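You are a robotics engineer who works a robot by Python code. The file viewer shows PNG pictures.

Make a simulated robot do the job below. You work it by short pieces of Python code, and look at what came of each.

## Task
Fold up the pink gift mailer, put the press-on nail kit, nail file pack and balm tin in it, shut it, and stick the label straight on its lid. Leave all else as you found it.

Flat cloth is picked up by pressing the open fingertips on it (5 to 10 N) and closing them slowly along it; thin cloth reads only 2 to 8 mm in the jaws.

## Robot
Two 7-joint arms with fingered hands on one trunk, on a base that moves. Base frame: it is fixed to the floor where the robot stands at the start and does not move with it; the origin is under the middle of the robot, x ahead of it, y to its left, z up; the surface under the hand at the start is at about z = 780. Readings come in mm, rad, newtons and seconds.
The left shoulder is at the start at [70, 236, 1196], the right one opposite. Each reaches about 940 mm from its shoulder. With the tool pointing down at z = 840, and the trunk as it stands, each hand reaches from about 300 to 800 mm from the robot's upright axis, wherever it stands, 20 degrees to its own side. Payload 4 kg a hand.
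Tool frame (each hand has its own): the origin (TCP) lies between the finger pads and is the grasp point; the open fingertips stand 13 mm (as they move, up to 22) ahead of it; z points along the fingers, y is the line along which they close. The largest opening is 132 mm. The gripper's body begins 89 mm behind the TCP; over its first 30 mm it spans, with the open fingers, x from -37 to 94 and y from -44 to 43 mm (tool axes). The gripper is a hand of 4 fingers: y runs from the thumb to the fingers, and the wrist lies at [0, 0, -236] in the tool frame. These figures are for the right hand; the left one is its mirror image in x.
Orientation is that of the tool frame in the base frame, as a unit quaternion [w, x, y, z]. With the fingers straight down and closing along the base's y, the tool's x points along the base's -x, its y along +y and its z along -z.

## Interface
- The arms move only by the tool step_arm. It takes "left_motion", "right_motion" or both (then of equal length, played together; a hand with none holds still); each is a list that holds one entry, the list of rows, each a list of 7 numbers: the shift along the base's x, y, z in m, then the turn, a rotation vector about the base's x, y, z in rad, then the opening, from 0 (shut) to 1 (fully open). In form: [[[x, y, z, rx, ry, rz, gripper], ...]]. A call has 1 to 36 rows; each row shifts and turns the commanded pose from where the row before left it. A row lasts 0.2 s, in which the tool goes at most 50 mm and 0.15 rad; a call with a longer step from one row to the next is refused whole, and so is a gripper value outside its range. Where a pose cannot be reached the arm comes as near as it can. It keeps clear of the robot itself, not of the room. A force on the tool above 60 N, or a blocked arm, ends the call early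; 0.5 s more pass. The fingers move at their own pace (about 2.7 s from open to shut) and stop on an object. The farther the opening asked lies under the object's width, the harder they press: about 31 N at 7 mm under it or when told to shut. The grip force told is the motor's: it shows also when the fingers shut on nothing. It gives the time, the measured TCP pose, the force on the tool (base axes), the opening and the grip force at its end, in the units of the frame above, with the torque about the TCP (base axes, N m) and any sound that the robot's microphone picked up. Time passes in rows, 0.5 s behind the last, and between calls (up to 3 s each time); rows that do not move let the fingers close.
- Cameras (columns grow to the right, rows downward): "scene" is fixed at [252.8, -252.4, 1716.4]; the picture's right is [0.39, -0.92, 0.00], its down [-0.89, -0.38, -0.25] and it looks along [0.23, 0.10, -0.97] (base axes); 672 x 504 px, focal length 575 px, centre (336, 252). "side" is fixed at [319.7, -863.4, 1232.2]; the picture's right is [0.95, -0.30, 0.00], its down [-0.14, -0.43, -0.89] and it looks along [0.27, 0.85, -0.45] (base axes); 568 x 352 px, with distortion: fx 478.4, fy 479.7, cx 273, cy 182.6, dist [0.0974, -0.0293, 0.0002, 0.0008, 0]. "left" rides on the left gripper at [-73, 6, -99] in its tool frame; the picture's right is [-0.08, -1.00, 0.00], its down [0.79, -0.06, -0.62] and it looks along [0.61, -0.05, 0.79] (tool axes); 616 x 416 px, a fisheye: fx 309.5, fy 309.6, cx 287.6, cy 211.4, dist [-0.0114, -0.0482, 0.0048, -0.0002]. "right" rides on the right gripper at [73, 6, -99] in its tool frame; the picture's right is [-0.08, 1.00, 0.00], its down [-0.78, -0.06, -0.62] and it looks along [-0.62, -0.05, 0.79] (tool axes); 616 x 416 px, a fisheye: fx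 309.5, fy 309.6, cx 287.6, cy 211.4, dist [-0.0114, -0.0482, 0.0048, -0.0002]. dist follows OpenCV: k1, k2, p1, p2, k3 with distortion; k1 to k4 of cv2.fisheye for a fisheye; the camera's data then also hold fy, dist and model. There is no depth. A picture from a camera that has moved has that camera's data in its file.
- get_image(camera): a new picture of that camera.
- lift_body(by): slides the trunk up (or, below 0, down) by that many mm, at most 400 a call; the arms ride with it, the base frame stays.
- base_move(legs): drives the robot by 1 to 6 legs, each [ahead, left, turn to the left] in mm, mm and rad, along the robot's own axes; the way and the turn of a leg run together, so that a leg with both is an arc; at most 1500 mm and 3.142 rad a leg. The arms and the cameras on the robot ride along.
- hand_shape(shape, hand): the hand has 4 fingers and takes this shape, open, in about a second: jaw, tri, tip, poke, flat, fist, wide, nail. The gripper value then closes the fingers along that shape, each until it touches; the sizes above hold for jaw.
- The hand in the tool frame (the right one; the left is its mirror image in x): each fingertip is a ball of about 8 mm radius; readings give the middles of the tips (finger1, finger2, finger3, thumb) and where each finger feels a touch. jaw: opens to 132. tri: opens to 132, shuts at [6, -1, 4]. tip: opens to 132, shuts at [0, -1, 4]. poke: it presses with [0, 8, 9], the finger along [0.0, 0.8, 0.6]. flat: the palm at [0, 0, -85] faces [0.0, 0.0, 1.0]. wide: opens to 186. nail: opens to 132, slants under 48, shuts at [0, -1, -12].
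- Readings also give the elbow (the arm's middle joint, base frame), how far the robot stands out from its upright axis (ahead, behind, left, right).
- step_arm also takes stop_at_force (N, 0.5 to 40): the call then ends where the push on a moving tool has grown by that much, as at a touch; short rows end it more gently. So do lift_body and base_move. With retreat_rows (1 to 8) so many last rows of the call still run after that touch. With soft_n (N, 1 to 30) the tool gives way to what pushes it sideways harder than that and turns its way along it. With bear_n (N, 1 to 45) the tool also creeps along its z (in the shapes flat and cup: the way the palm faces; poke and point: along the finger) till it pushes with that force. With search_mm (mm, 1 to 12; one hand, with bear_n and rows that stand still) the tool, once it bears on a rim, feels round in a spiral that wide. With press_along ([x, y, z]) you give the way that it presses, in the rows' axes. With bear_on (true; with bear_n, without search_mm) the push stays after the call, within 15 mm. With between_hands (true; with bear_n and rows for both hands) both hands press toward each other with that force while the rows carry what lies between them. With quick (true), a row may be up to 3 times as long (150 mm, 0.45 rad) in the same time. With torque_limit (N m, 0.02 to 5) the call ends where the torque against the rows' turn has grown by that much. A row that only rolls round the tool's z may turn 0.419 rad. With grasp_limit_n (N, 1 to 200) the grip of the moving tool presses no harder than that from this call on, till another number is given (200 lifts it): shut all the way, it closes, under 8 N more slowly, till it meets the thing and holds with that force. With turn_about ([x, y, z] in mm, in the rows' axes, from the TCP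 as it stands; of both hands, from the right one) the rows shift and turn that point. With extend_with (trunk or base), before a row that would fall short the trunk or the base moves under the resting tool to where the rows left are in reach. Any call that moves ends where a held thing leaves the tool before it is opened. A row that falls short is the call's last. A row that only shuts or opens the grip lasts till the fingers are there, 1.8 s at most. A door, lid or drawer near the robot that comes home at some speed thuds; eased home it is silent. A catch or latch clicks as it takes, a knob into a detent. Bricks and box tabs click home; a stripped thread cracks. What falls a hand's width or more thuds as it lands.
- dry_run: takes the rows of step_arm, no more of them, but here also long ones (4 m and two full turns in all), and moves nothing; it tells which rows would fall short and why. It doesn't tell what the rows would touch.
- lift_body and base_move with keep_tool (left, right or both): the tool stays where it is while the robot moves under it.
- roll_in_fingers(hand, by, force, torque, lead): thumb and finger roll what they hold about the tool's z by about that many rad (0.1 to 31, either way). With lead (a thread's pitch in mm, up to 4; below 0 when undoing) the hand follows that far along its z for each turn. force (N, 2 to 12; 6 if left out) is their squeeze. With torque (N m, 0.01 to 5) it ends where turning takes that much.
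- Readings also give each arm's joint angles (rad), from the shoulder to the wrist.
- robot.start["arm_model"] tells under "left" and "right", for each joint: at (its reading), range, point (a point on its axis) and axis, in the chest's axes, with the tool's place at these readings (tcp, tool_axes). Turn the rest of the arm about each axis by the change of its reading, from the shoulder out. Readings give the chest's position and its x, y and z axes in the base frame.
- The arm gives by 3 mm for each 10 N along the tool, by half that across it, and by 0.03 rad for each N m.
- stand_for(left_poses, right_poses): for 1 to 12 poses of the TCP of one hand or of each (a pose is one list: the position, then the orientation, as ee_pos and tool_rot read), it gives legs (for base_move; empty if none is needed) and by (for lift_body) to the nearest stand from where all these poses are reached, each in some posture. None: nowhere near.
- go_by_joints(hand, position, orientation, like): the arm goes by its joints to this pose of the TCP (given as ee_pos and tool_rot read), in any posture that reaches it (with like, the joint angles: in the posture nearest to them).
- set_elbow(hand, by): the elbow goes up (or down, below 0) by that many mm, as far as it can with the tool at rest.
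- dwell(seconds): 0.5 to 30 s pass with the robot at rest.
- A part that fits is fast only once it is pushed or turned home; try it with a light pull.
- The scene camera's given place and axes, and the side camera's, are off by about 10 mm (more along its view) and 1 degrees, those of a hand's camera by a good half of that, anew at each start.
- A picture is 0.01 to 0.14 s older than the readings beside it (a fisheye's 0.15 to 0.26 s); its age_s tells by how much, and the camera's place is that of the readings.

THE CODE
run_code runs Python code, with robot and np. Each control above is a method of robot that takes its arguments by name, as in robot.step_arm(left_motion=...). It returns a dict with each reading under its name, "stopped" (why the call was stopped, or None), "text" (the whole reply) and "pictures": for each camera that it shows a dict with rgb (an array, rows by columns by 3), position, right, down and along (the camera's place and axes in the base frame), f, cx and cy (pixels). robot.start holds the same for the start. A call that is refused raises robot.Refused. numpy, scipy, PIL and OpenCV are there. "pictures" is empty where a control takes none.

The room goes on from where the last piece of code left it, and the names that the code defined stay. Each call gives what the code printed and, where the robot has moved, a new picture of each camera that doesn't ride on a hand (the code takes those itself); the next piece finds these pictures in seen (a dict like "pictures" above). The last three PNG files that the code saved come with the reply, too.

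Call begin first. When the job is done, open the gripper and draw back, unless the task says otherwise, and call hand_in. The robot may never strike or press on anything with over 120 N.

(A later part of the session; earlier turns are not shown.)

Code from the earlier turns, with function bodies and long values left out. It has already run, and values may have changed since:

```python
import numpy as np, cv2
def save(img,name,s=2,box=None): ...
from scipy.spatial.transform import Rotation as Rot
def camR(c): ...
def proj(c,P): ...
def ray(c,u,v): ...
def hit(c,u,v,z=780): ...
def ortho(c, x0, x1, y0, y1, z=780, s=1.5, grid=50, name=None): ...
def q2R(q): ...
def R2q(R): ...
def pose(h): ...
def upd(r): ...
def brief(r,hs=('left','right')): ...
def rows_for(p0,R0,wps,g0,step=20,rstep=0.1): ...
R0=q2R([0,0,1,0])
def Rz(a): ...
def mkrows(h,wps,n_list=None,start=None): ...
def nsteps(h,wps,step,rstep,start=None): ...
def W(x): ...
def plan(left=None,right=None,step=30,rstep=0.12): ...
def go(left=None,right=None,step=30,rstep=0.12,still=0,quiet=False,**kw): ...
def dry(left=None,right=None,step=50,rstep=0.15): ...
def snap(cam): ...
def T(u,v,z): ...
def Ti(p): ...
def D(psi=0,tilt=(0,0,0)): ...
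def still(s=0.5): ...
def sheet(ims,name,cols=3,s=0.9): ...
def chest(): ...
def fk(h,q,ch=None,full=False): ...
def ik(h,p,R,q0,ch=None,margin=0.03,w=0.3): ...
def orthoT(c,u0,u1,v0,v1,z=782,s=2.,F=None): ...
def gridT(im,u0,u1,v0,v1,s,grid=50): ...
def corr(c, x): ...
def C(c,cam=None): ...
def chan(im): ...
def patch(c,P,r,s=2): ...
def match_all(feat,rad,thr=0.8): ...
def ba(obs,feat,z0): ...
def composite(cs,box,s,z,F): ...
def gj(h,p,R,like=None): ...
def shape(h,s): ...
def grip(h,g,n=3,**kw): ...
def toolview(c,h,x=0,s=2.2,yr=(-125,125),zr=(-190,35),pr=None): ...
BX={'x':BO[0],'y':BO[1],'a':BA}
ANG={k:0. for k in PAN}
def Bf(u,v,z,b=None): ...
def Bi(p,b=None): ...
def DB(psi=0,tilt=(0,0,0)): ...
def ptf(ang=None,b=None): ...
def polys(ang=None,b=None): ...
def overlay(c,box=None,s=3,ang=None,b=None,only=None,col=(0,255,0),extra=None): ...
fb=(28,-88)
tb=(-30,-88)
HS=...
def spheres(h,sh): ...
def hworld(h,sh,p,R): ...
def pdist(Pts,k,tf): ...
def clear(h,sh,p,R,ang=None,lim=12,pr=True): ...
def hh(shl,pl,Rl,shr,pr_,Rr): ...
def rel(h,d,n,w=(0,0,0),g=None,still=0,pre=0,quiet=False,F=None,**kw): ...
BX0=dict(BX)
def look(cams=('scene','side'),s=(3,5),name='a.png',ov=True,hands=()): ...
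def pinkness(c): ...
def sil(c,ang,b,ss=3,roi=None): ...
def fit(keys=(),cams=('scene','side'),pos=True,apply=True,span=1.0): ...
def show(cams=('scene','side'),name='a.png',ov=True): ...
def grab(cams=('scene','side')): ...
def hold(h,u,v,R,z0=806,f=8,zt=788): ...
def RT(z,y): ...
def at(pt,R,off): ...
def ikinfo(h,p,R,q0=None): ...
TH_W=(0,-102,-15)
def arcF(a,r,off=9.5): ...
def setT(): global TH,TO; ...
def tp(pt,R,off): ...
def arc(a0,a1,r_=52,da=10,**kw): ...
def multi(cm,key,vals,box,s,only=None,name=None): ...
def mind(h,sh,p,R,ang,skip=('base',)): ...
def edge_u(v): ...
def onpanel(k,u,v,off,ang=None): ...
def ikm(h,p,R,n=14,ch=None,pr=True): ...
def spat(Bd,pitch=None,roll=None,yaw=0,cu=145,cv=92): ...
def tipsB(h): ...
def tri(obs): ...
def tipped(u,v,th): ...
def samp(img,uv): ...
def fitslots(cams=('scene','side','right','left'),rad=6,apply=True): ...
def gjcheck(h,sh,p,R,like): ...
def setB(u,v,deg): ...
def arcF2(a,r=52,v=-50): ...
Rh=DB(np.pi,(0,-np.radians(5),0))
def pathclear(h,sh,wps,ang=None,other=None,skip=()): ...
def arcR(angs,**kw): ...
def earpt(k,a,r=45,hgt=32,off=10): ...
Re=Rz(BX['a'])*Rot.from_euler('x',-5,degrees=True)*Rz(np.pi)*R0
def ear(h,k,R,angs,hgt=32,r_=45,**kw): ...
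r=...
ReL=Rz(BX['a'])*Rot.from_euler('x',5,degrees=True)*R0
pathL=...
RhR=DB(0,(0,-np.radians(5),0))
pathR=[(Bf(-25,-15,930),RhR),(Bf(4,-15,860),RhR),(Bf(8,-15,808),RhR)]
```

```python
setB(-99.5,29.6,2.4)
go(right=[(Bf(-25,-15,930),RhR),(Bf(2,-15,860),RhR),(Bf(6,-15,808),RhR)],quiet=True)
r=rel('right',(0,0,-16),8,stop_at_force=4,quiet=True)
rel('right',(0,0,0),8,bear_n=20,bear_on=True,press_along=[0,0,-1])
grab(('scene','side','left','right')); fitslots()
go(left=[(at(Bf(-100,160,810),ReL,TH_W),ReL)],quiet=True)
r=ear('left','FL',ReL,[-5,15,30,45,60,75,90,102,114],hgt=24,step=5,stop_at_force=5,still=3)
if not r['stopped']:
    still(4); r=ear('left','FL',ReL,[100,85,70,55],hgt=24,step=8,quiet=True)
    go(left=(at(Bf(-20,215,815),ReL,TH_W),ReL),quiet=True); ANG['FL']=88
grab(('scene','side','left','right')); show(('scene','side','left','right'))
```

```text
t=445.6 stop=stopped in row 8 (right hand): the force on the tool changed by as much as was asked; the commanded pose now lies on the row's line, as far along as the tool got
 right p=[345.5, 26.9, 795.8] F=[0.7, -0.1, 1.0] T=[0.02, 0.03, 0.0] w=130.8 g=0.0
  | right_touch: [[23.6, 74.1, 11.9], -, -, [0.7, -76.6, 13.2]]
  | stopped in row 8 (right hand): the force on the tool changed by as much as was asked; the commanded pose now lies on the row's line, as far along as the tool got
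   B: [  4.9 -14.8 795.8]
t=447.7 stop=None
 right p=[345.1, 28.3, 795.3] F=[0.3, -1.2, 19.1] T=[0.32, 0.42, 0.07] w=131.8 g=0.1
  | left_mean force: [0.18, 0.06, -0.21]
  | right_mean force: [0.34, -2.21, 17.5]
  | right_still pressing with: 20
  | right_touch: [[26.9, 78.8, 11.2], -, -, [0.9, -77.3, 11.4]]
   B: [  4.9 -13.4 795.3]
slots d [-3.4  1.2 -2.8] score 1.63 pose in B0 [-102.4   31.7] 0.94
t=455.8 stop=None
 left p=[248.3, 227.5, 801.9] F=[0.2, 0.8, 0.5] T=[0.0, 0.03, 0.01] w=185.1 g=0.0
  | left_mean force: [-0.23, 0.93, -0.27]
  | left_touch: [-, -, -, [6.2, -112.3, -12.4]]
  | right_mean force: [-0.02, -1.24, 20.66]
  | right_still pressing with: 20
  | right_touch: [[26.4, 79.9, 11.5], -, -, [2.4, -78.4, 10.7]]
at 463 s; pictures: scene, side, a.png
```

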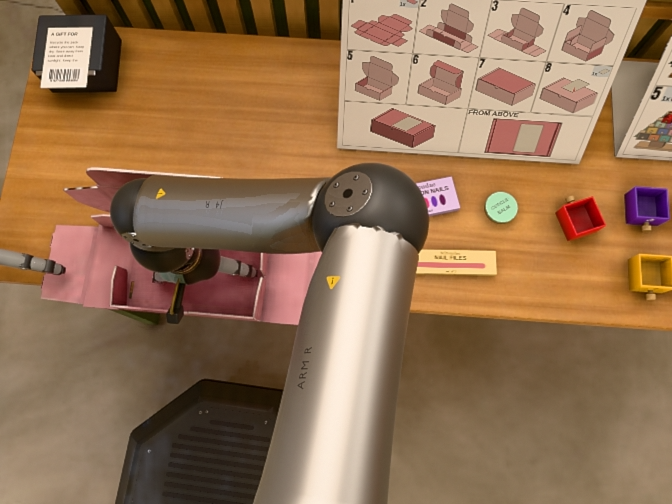

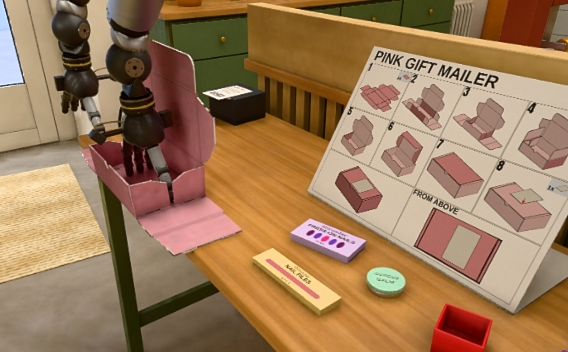

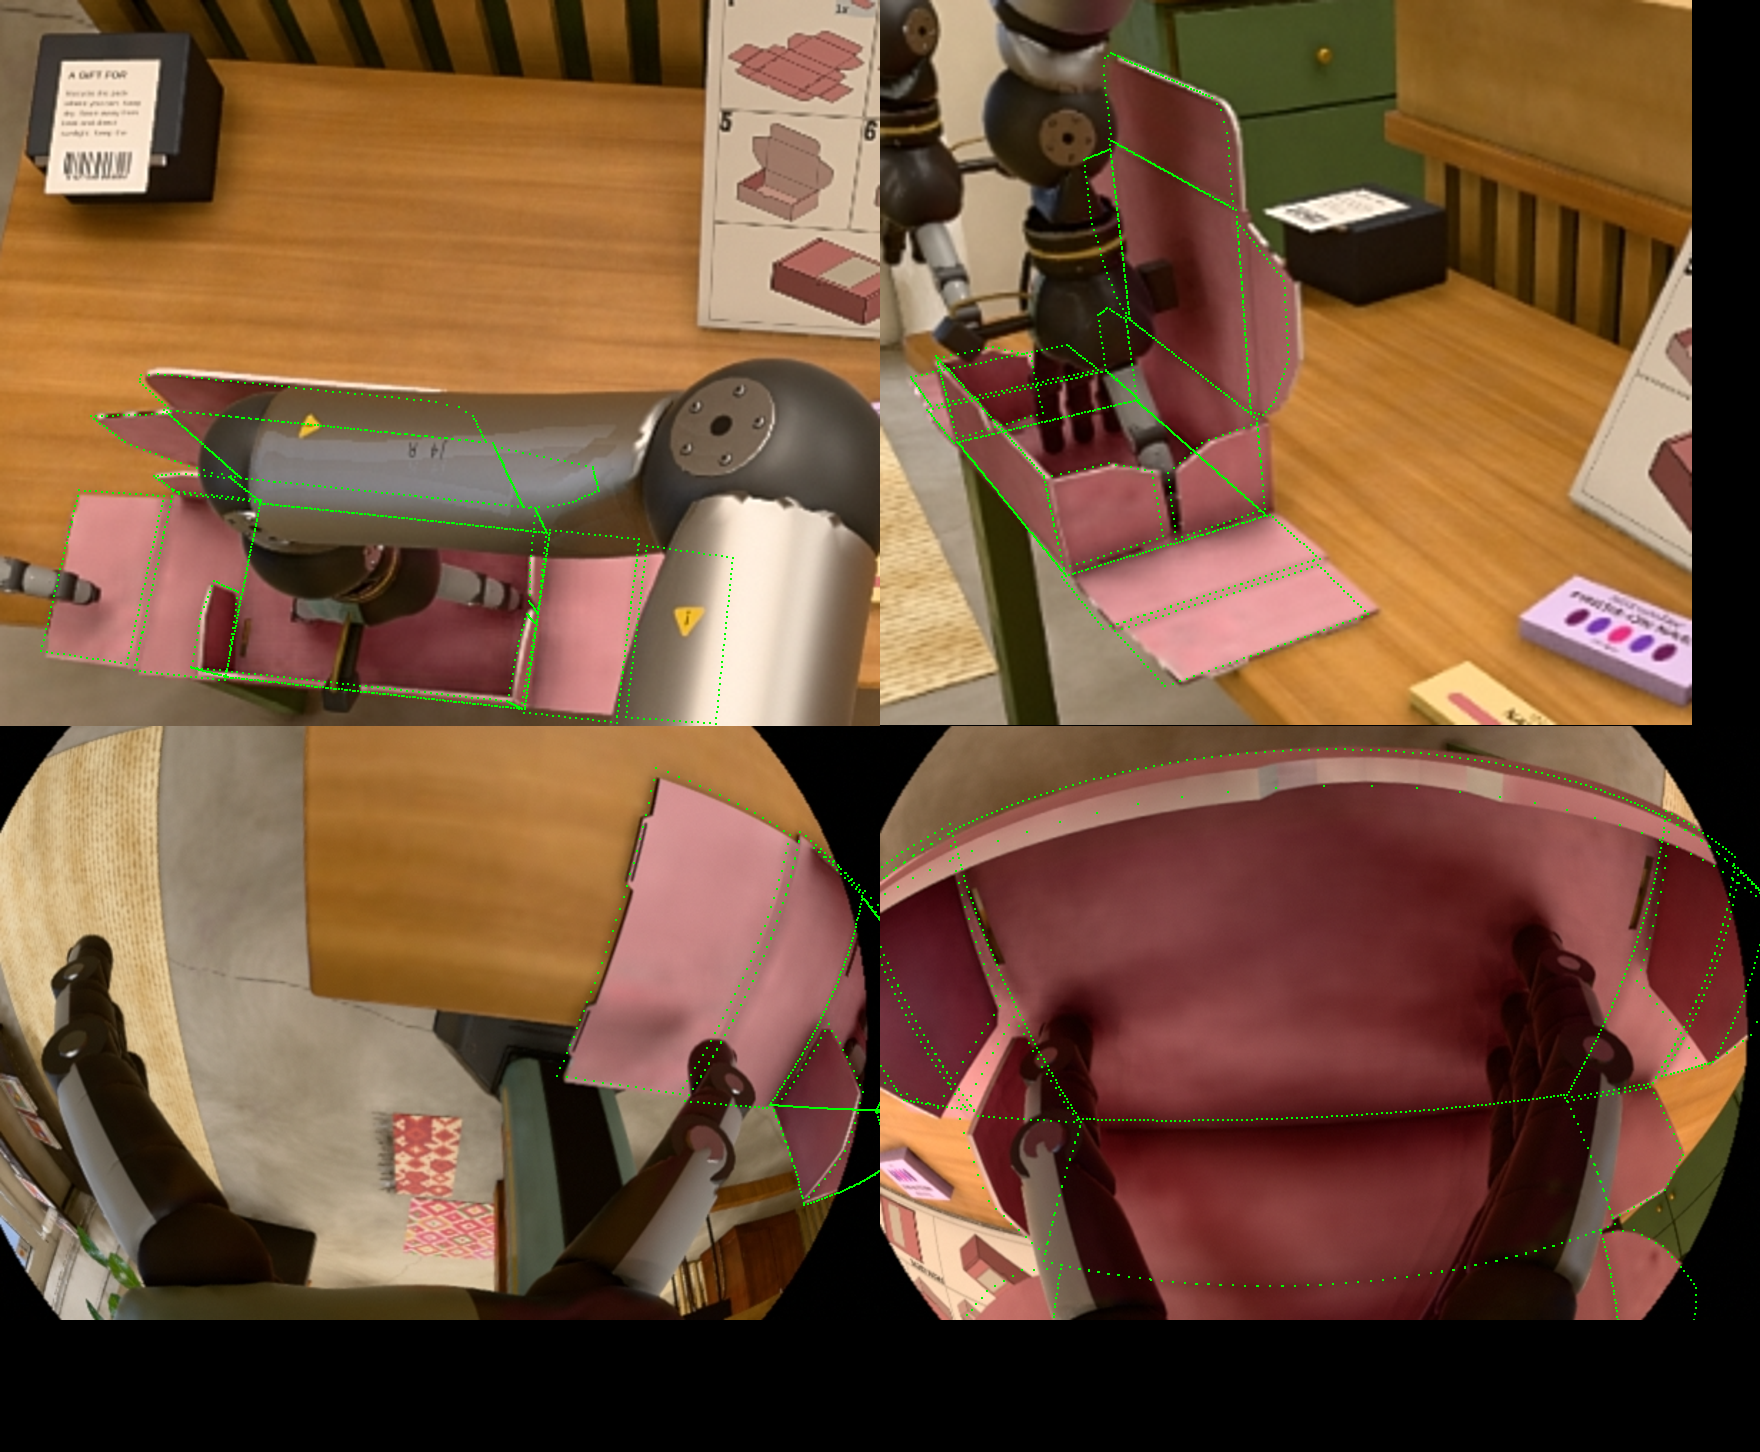

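```python
setB(-99.5,29.6,2.4); fit([],cams=('scene','side','left'),span=0.25)
ReL2=Rz(-0.25)*ReL
pathL=[(at(Bf(100,215,812),ReL2,TH_W),ReL2),(at(Bf(95,162,802),ReL2,TH_W),ReL2)]
pathclear('left','wide',pathL,other='jaw1')
for a in (0,60,114): clear('left','wide',at(earpt('BL',a,48,20),ReL2,TH_W),ReL2,dict(ANG,BL=a),lim=15)
go(left=pathL,quiet=True)
r=ear('left','BL',ReL2,[-5,15,30,45,60],hgt=20,r_=50,step=4,stop_at_force=4,still=2)
if not r['stopped']:
    r=ear('left','BL',ReL2,[75,90,102,114],hgt=20,r_=46,step=4,stop_at_force=4,still=2)
if not r['stopped']:
    still(4); r=ear('left','BL',ReL2,[100,85,70],hgt=20,step=8,quiet=True)
    go(left=(at(Bf(0,215,815),ReL2,TH_W),ReL2),quiet=True); ANG['BL']=88
grab(('scene','side','left','right')); fit(['B','lid'],pos=False); show(('scene','side','left','right'))
```

```text
fit d [-2.6 -1.5 -2.2] {} pose in B0 [-102.4   28.8] 1.54
[((23.1, 'IL', 'th.3'), 140.6), ((14.0, 'tbl', 'th.3'), 104.6)]
{'BL': (1.1, 'th.2'), 'OL': (12.5, 'th.3'), 'tbl': (13.0, 'th.3')}
{'BL': (1.1, 'th.3'), 'OL': (10.6, 'th.3'), 'tbl': (12.4, 'th.3')}
{'base': (10.5, 'th.3'), 'BL': (1.1, 'th.3'), 'WL': (-5.6, 'palm'), 'OL': (14.1, 'th.3'), 'tbl': (12.3, 'th.3')}
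t=470.0 stop=None
 left p=[311.3, 288.5, 795.3] F=[0.0, 0.3, -0.2] T=[0.02, -0.01, 0.01] w=185.1 g=0.1
  | left_mean force: [-0.16, 0.98, -0.06]
  | left_touch: [-, -, -, [5.9, -111.8, -10.2]]
  | right_mean force: [-0.33, -0.6, 19.79]
  | right_still pressing with: 20
  | right_touch: [[25.9, 78.1, 10.8], -, -, [1.9, -77.7, 11.5]]
t=473.4 stop=None
 left p=[316.7, 244.4, 793.9] F=[-0.8, 1.4, 0.5] T=[-0.04, 0.04, -0.04] w=185.1 g=0.0
  | left_mean force: [-0.37, 0.98, -0.33]
  | left_touch: [-, -, -, [-5.9, -111.4, -9.9]]
  | right_mean force: [-0.14, -0.03, 19.31]
  | right_still pressing with: 20
  | right_touch: [[27.6, 79.3, 10.2], -, -, [1.1, -77.9, 11.7]]
fit d [-3.   2.5] {'B': np.float64(87.8), 'lid': np.float64(1.2)} pose in B0 [-102.4   28.8] 1.54
at 480 s; pictures: scene, side, a.png
```

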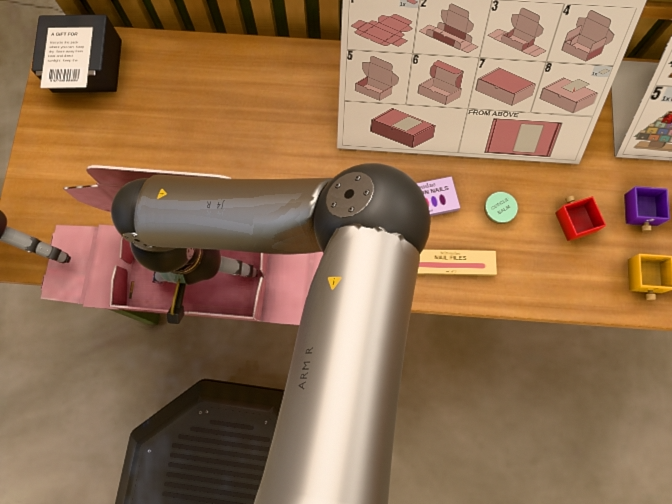

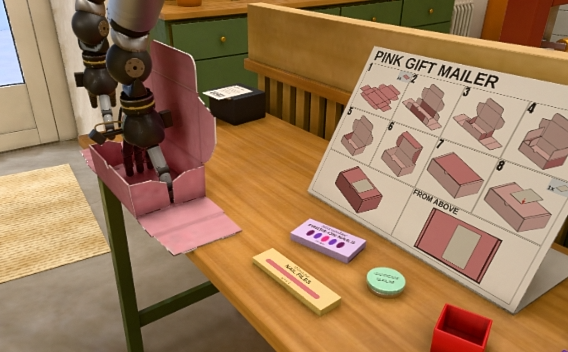

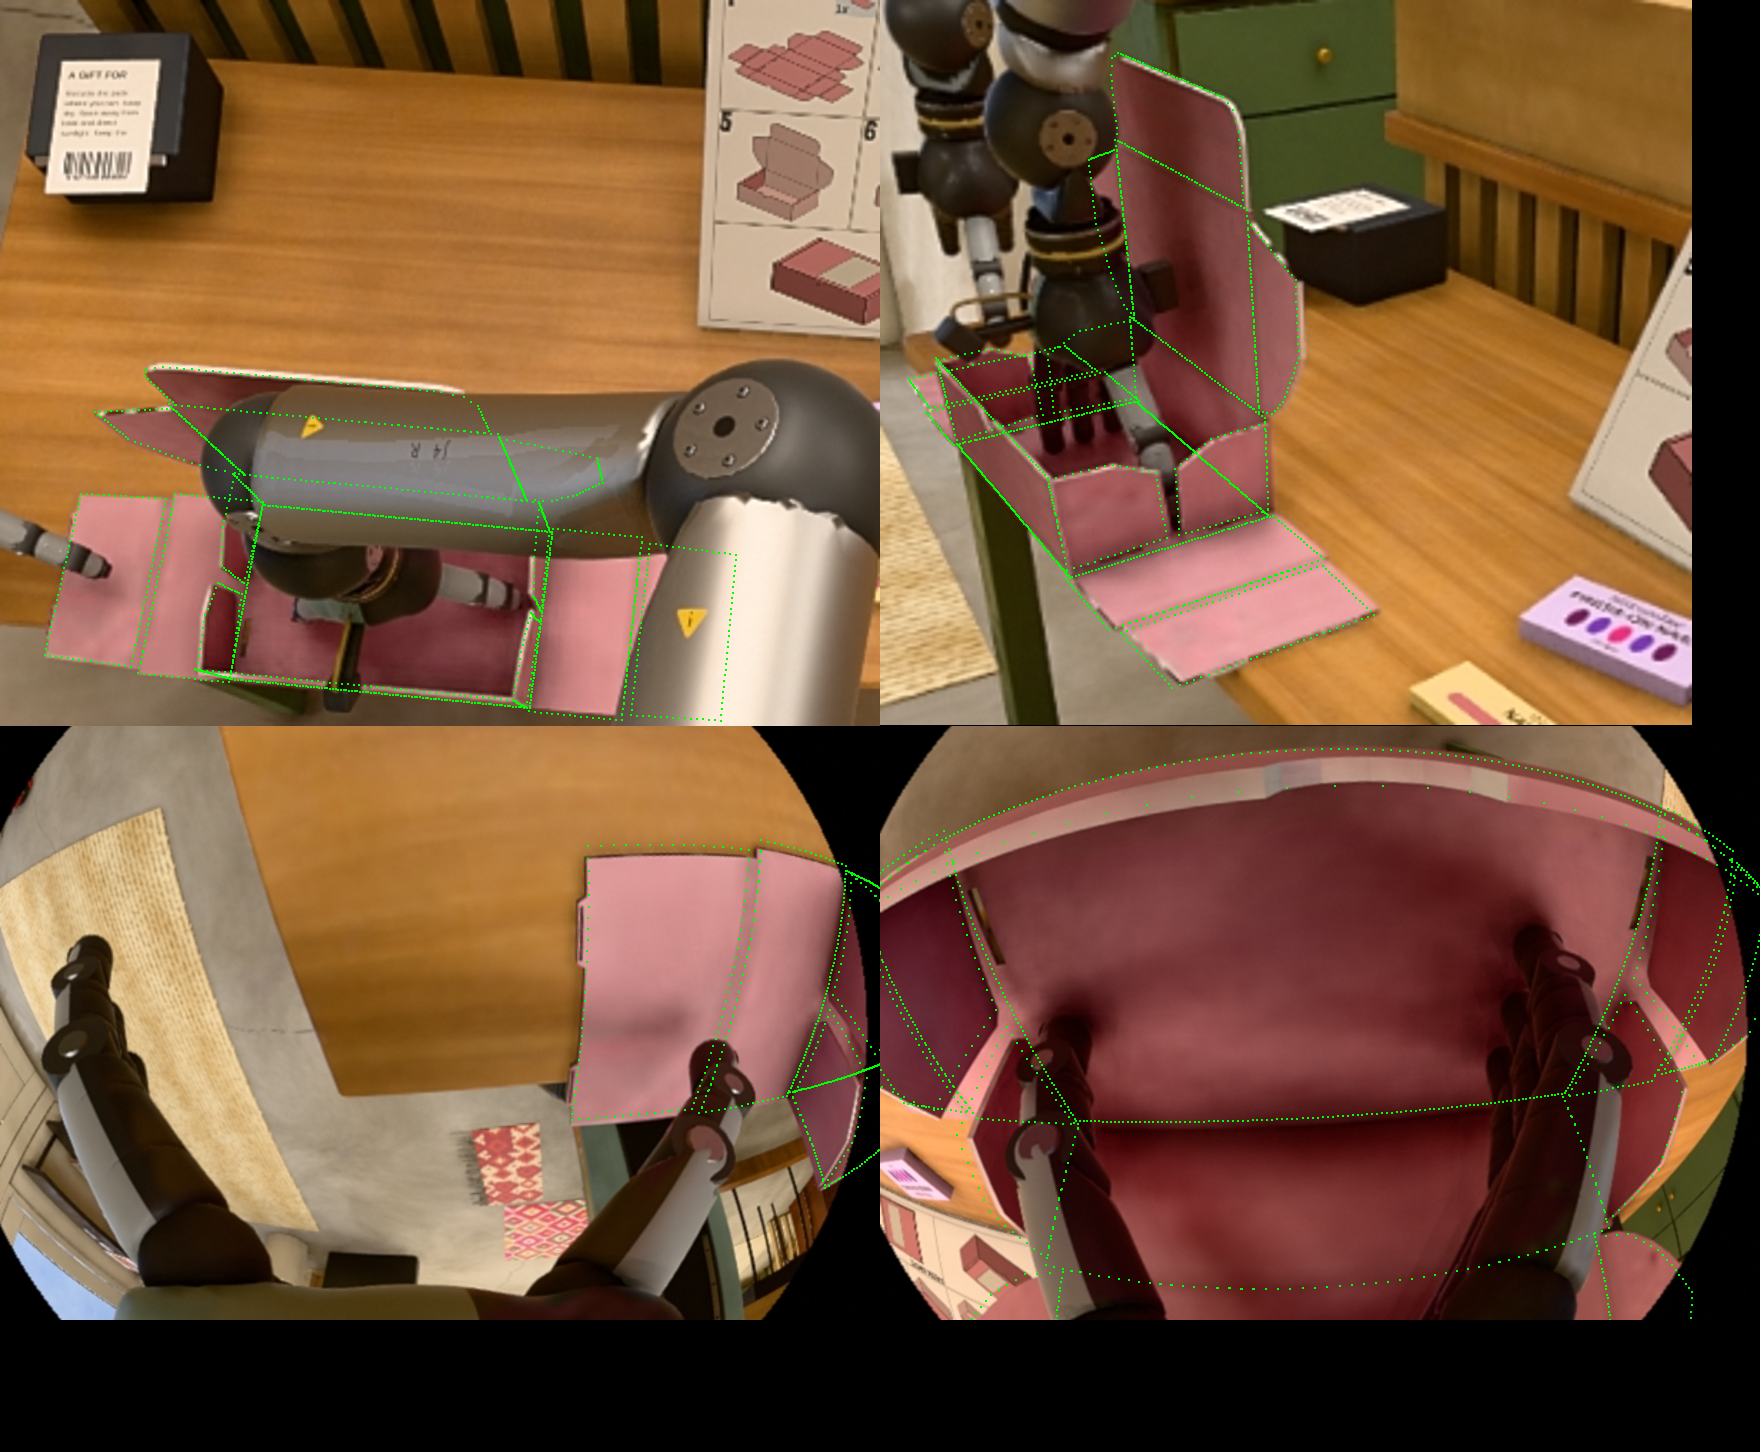

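```python
setB(-100.3,29.5,2.25); ANG.update(B=89.5,lid=0,F=88)
Rb=Rz(0.45)*ReL
def bp(a): return at(onpanel('lid',156,92,10,dict(ANG,B=a)),Rb,TH_W)
pathL=[(at(Bf(10,180,875),Rb,TH_W),Rb),(bp(100),Rb)]
pathclear('left','wide',pathL,other='jaw1'); clear('left','wide',bp(75),Rb,dict(ANG,B=75),lim=15); print(hh('wide',bp(75),Rb,'jaw1',*pose('right')))
go(left=pathL,quiet=True)
r=go(left=[(bp(a),Rb) for a in (90,82,76)],step=3,stop_at_force=5,still=3); still(3)
go(left=[(bp(a),Rb) for a in (88,100)],step=6,quiet=True); still(1)
grab(('scene','side','left','right')); fit(['B'],pos=False); show(('scene','side','left','right'))
```

```text
[((26.6, 'IL', 'th.3'), 120.0), ((12.7, 'BL', 'th.3'), 37.7)]
{'B': (11.3, 'th.3'), 'lid': (1.1, 'th.3'), 'WL': (5.6, 'th.3')}
(59.6, 'th.3', 'f3.1')
t=486.5 stop=None
 left p=[311.5, 225.2, 860.3] F=[-0.8, -0.4, -0.2] T=[-0.02, 0.0, -0.04] w=184.5 g=0.0
  | left_mean force: [-0.43, -0.07, 0.22]
  | left_touch: [-, -, -, [-6.4, -112.6, -11.8]]
  | right_mean force: [-0.29, -0.77, 20.83]
  | right_still pressing with: 20
  | right_touch: [[26.2, 79.1, 11.7], -, -, [2.1, -78.3, 11.1]]
fit d [-8.] {'B': np.float64(81.5)} pose in B0 [-100.3   29.5] 2.25
at 493 s; pictures: scene, side, a.png
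```

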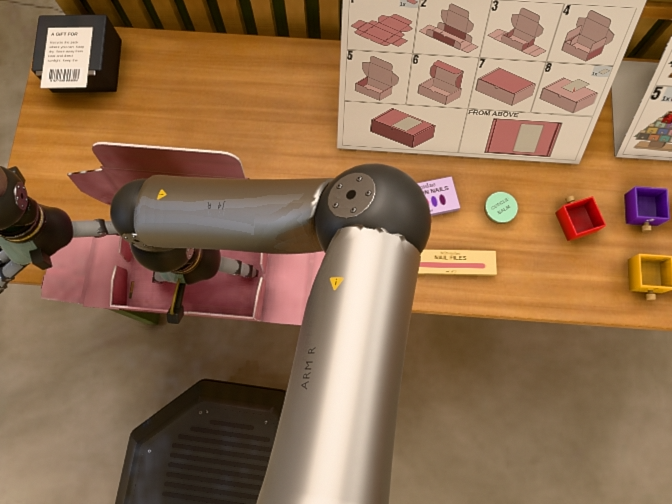

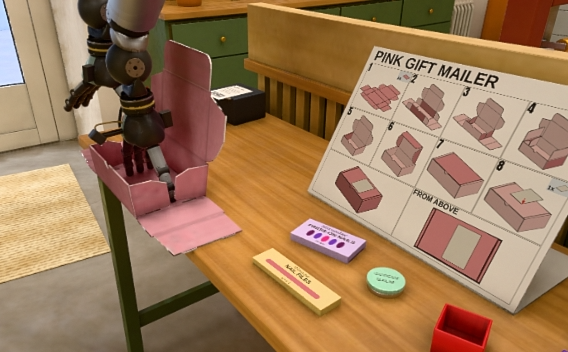

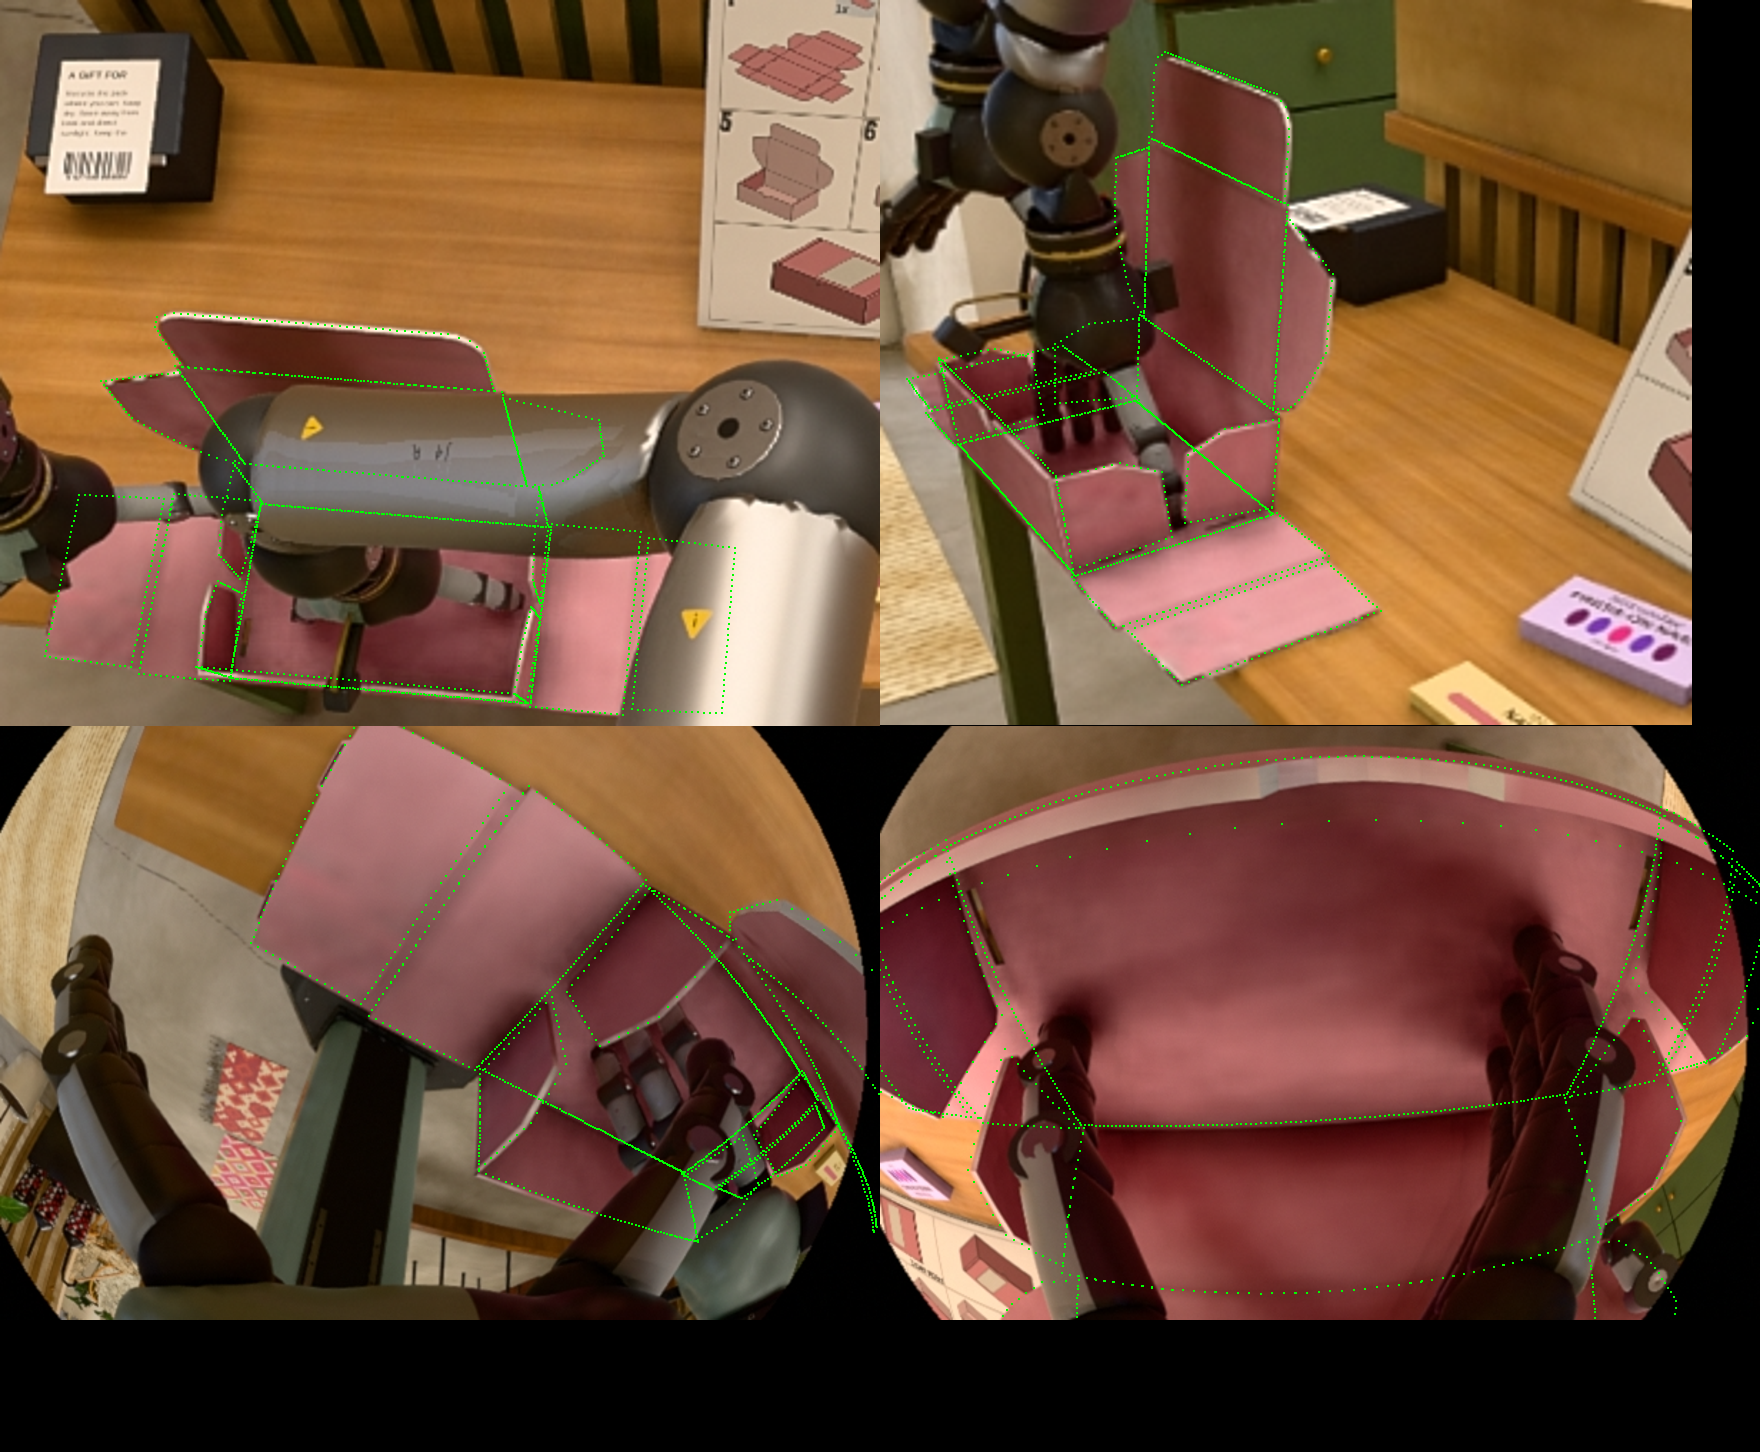

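```python
Rb2=Rz(-0.45)*ReL
def bp2(a): return at(onpanel('lid',150,95,-11,dict(ANG,B=a)),Rb2,TH_W)
pathL=[(at(Bf(20,215,860),Rb,TH_W),Rb),(at(Bf(60,230,860),ReL,TH_W),ReL),(at(Bf(130,200,860),Rb2,TH_W),Rb2),(bp2(70),Rb2)]
pathclear('left','wide',pathL,other='jaw1'); clear('left','wide',bp2(88),Rb2,dict(ANG,B=88),lim=15)
print('finger tips in B0',Bi(pathL[2][0]+Rb2.apply([0,102,-12]),BX0), Bi(pathL[2][0]+Rb2.apply([-90,0,-106]),BX0))
r=dry(left=pathL)
```

```text
[((7.6, 'BL', 'th.3'), 39.2), ((70.2, 'IL', 'th.3'), 148.7), ((52.6, 'WL', 'th.2'), 159.1), ((5.5, 'WL', 'palm'), 77.3)]
{'B': (7.0, 'th.3'), 'lid': (2.1, 'th.3'), 'WL': (1.7, 'palm')}
finger tips in B0 [101.52739385 421.64317033 874.79118743] [141.27115083 285.3440075  959.54360329]
every row is in reach
left fingertips at the last pose, as now bent (base frame): [[456.0, 360.0, 867.0], [433.0, 366.0, 869.0], [410.0, 367.0, 868.0], [408.0, 164.0, 854.0]]
at 493 s; pictures: scene, side
```

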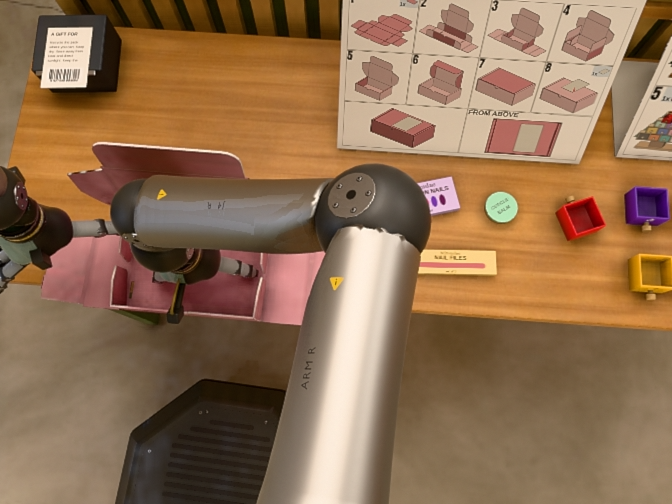

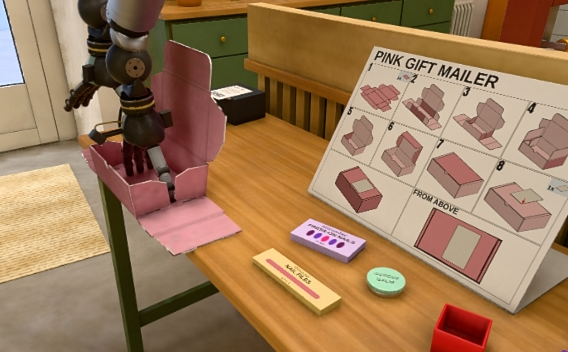

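```python
Rb2=Rz(-0.56)*ReL
pathL=[(at(Bf(20,215,865),Rb,TH_W),Rb),(at(Bf(60,230,865),ReL,TH_W),ReL),(at(Bf(130,190,865),Rb2,TH_W),Rb2),(bp2(70),Rb2)]
go(left=pathL,quiet=True)
for a in (84,):
    r=go(left=[(bp2(a),Rb2)],step=3,stop_at_force=4,still=1); grab(); fit(['B'],pos=False)
    go(left=[(bp2(74),Rb2)],step=6,quiet=True); still(1); grab(); fit(['B'],pos=False)
```

```text
t=498.5 stop=None
 left p=[415.7, 256.6, 856.3] F=[0.0, 0.4, 0.4] T=[0.02, -0.01, 0.05] w=185.2 g=0.0
  | right_still pressing with: 20
  | right_touch: [[26.3, 78.2, 11.6], -, -, [1.3, -76.7, 10.0]]
fit d [3.2] {'B': np.float64(84.8)} pose in B0 [-100.3   29.5] 2.25
fit d [0.] {'B': np.float64(84.8)} pose in B0 [-100.3   29.5] 2.25
at 501 s; pictures: scene, side
```

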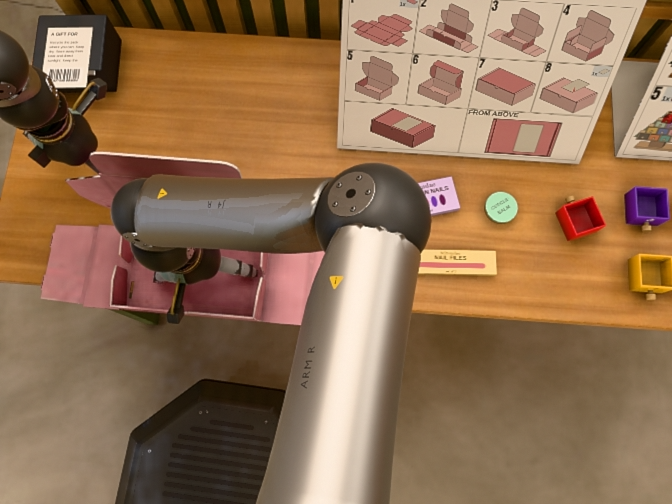

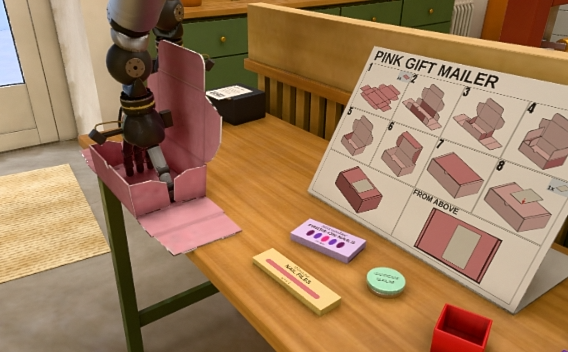

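```python
go(left=[(at(Bf(130,200,870),Rb2,TH_W),Rb2),(Bf(30,330,900),DB(0)),(Bf(-40,330,920),DB(1.2))],quiet=True)
rel('right',(0,0,20),4,quiet=True)
go(right=[(Bf(0,-15,860),RhR),(Bf(-10,-30,900),RhR,0.15)],quiet=True)
r=upd(robot.base_move(legs=[[-50,0,0]])); setT(); print(Ti(Bf(0,0,0)))
def hsj(g):
    G=[0,0.15,0.5,1.0]; j0=([fb,(37,-37),(25,-6),(8,5)],)*2+([tb,(-41,-38),(-19,-12),(-10,3)],)
    Tb=np.array([j0,HS['jaw.15'],HS['jaw.5'],HS['jaw1']],float)
    i=min(2,np.searchsorted(G,g,'right')-1); a=(g-G[i])/(G[i+1]-G[i]); HS['j']=Tb[i]*(1-a)+Tb[i+1]*a; return 'j'
Rp=DB(np.pi/2,(0,-np.radians(25),0))
SEQ=[((0,0,0),-54),((8,15,13),-54),((22,15,13),-48),((40,15,13),-40),((57,15,13),-35),((74,15,13),-30),((90,15,13),-30),((90,25,22),-28),((90,35,31),-25),((90,45,40),-22),((90,55,46),-20),((90,62,50),-20)]
def sidept(n,st,u,fv=234,off=10):
    s=1 if n=='L' else -1; A=dict(ANG,**{'O'+n:st[0],'S'+n:st[1],'I'+n:st[2]}); return onpanel('I'+n,u,s*fv,-off,A),A
ph=Bf(5,-45,797)
for st,u in SEQ:
    c,A=sidept('L',st,u); p=at(c,Rp,TH_W); d=clear('left','wide',p,Rp,A,lim=15,pr=False); d.pop('tbl',0)
    print(st,Bi(c).round(),hh('wide',p,Rp,'jaw.15',ph,RhR),d,clear('right','jaw.15',ph,RhR,A,lim=40,pr=False).get('IL'))
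print(edge_u(234))
pathL=[(at(Bf(-110,234,860),Rp,TH_W),Rp),(at(Bf(-100,234,752),Rp,TH_W),Rp),(at(Bf(-56,234,752),Rp,TH_W),Rp)]
dry(left=pathL+[(at(sidept('L',st,u)[0],Rp,TH_W),Rp) for st,u in SEQ[::2]+SEQ[-1:]])
```

```text
[482.89673597  10.91653536   0.        ]
(0, 0, 0) [-54. 234. 771.] (220.9, 'pod', 'f1.1') {'IL': (-9.9, 'th.3')} None
(8, 15, 13) [-54. 230. 812.] (209.8, 'pod', 'cam') {'IL': (-8.1, 'th.3')} None
(22, 15, 13) [-48. 219. 839.] (195.8, 'pod', 'cam') {'IL': (-9.0, 'th.2')} None
(40, 15, 13) [-40. 196. 869.] (173.6, 'pod', 'cam') {'IL': (-6.7, 'th.2')} None
(57, 15, 13) [-35. 167. 889.] (150.2, 'pod', 'cam') {'IL': (-2.6, 'th.2')} None
(74, 15, 13) [-30. 132. 900.] (123.9, 'pod', 'cam') {'IL': (1.1, 'th.3')} None
(90, 15, 13) [-30.  99. 901.] (91.5, 'th.3', 'palm') {'IL': (1.1, 'th.3')} None
(90, 25, 22) [-28.  84. 894.] (76.5, 'th.3', 'palm') {'IL': (1.1, 'th.3')} None
(90, 35, 31) [-25.  72. 883.] (65.0, 'th.2', 'palm') {'IL': (1.1, 'th.3')} None
(90, 45, 40) [-22.  64. 868.] (53.6, 'th.3', 'f1.1') {'IL': (1.1, 'th.3')} (35.6, 'f3.1')
(90, 55, 46) [-20.  61. 855.] (46.2, 'th.3', 'f1.1') {'IL': (1.1, 'th.3')} (30.5, 'f3.1')
(90, 62, 50) [-20.  61. 845.] (43.8, 'th.3', 'f1.1') {'F': (6.7, 'th.1'), 'IL': (1.1, 'th.3')} (34.2, 'f1.1')
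-39.46453161771207
left hand would fall short: row 4 (row 4: the arm can't take that pose from this posture; short by 7.0 mm and 0.017 rad; another posture of the arm reaches the last pose; with extend_with the robot looks for a place from which the rows are in reach)
left fingertips at the last pose, as now bent (base frame): [[119.0, 57.0, 757.0], [123.0, 34.0, 757.0], [132.0, 13.0, 757.0], [297.0, 91.0, 846.0]]
at 509 s; pictures: scene, side
```

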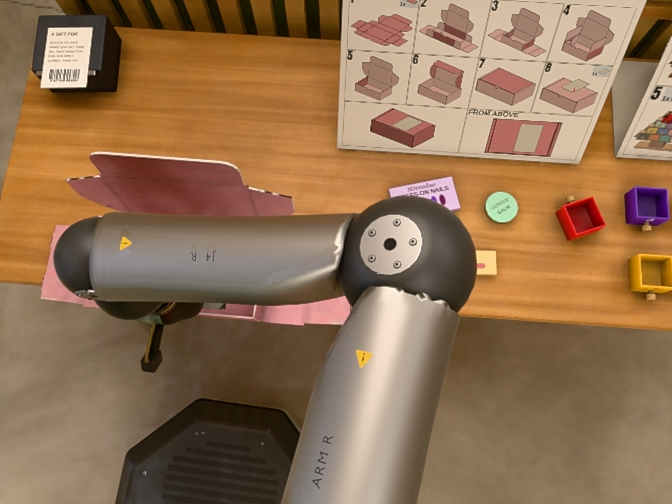

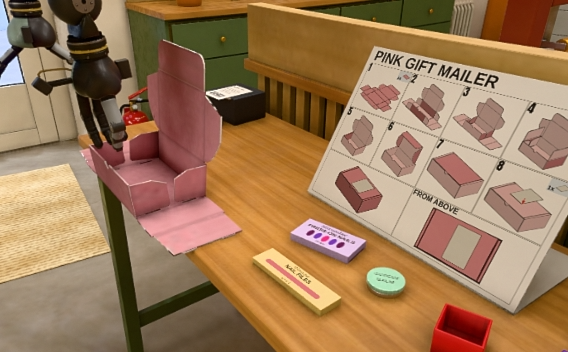

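```python
grab(); fit(['B'],span=0.25,apply=False)
go(right=[(Bf(-2,-45,890),RhR),(Bf(5,-45,810),RhR)],quiet=True)
r=rel('right',(0,0,-18),9,stop_at_force=4,quiet=True)
rel('right',(0,0,0),8,bear_n=18,bear_on=True,press_along=[0,0,-1])
SEQ=[((0,0,0),-55),((8,15,13),-53),((22,15,13),-52),((40,15,13),-50),((57,15,13),-46),((74,15,13),-40),((90,15,13),-34),((90,25,22),-30),((90,35,31),-26),((90,45,40),-22),((90,55,46),-20),((90,62,50),-20)]
Rp15=DB(np.pi/2,(0,-np.radians(12),0))
pathL=[(at(Bf(-90,260,860),Rp15,TH_W),Rp15),(at(Bf(-90,234,800),Rp15,TH_W),Rp15),(at(Bf(-90,234,752),Rp,TH_W),Rp),(at(Bf(-56,234,752),Rp,TH_W),Rp)]
pathclear('left','wide',pathL,skip=('tbl',))
r=dry(left=pathL+[(at(sidept('L',st,u)[0],Rp,TH_W),Rp) for st,u in SEQ[::2]+SEQ[-1:]])
```

```text
fit d [-2.  -2.  -0.1 -0.9] {'B': np.float64(83.9)} pose in B0 [-102.8   28.1] 2.23
t=512.8 stop=stopped in row 8 (right hand): the force on the tool changed by as much as was asked; the commanded pose now lies on the row's line, as far along as the tool got
 right p=[355.2, -3.4, 799.7] F=[-0.7, -0.3, 0.5] T=[0.01, 0.03, 0.01] w=19.8 g=0.0
  | right_touch: [[28.0, 16.8, 14.2], -, -, -]
  | stopped in row 8 (right hand): the force on the tool changed by as much as was asked; the commanded pose now lies on the row's line, as far along as the tool got
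   B: [  5.6 -46.5 799.7]
t=514.9 stop=None
 right p=[354.1, -1.2, 798.6] F=[-0.5, -0.7, 18.5] T=[0.04, 0.48, 0.0] w=19.2 g=0.1
  | left_mean force: [-0.14, 0.18, -0.01]
  | right_mean force: [-0.47, 0.78, 16.6]
  | right_still pressing with: 18
  | right_touch: [[28.3, 13.3, 12.4], -, -, [5.4, -21.6, 15.2]]
   B: [  5.3 -44.1 798.6]
[((74.7, 'IL', 'th.3'), None), ((23.1, 'IL', 'th.3'), None), ((16.3, 'IL', 'th.3'), None), ((6.1, 'IL', 'th.2'), None)]
every row is in reach
left fingertips at the last pose, as now bent (base frame): [[117.0, 59.0, 757.0], [120.0, 36.0, 757.0], [129.0, 14.0, 757.0], [295.0, 92.0, 846.0]]
at 515 s; pictures: scene, side
```

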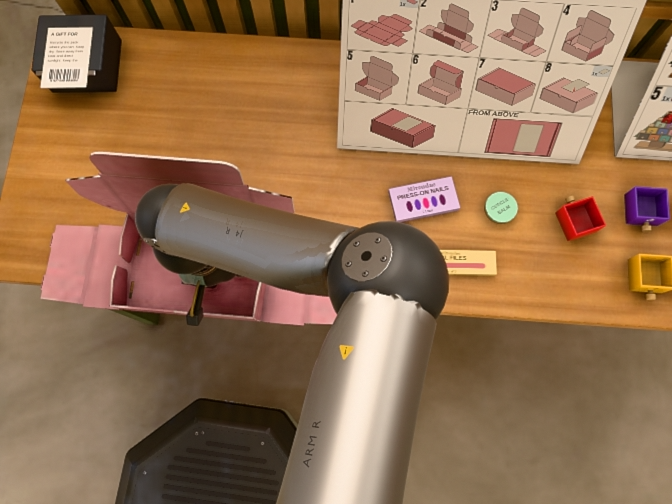

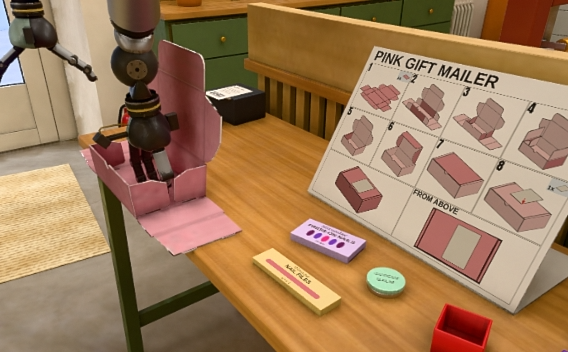

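```python
go(left=pathL[:3],quiet=True); r=go(left=pathL[3:],step=5,stop_at_force=4)
def sidego(h,n,seq,**kw): return go(**{h:[(at(sidept(n,st,u)[0],Rp,TH_W),Rp) for st,u in seq]},**kw)
r=sidego('left','L',SEQ[:5],step=5,stop_at_force=5,still=3)
ANG.update(OL=57,SL=15,IL=13); grab(('scene','side','left','right')); fit(['OL','SL','IL'],pos=False,cams=('scene','side','left')); show(('scene','side','left','right'))
```

```text
t=519.6 stop=None
 left p=[127.8, 217.2, 694.5] F=[0.0, 0.2, 0.9] T=[0.02, -0.02, -0.04] w=185.2 g=0.0
  | right_still pressing with: 18
  | right_touch: [[27.9, 16.6, 13.9], -, -, -]
t=528.0 stop=None
 left p=[157.1, 155.9, 832.1] F=[0.2, 0.7, -0.5] T=[-0.08, 0.02, 0.03] w=185.2 g=0.1
  | left_mean force: [-0.09, 0.67, -0.34]
  | left_touch: [-, -, -, [9.9, -94.2, -38.2]]
  | right_mean force: [1.1, -3.04, 16.44]
  | right_still pressing with: 18
  | right_touch: [[27.3, 17.1, 13.3], -, -, -]
fit d [ 0.5 -1.5  0. ] {'OL': np.float64(57.5), 'SL': np.float64(13.5), 'IL': np.float64(13.0)} pose in B0 [-100.3   29.5] 2.25
at 528 s; pictures: scene, side, a.png
```

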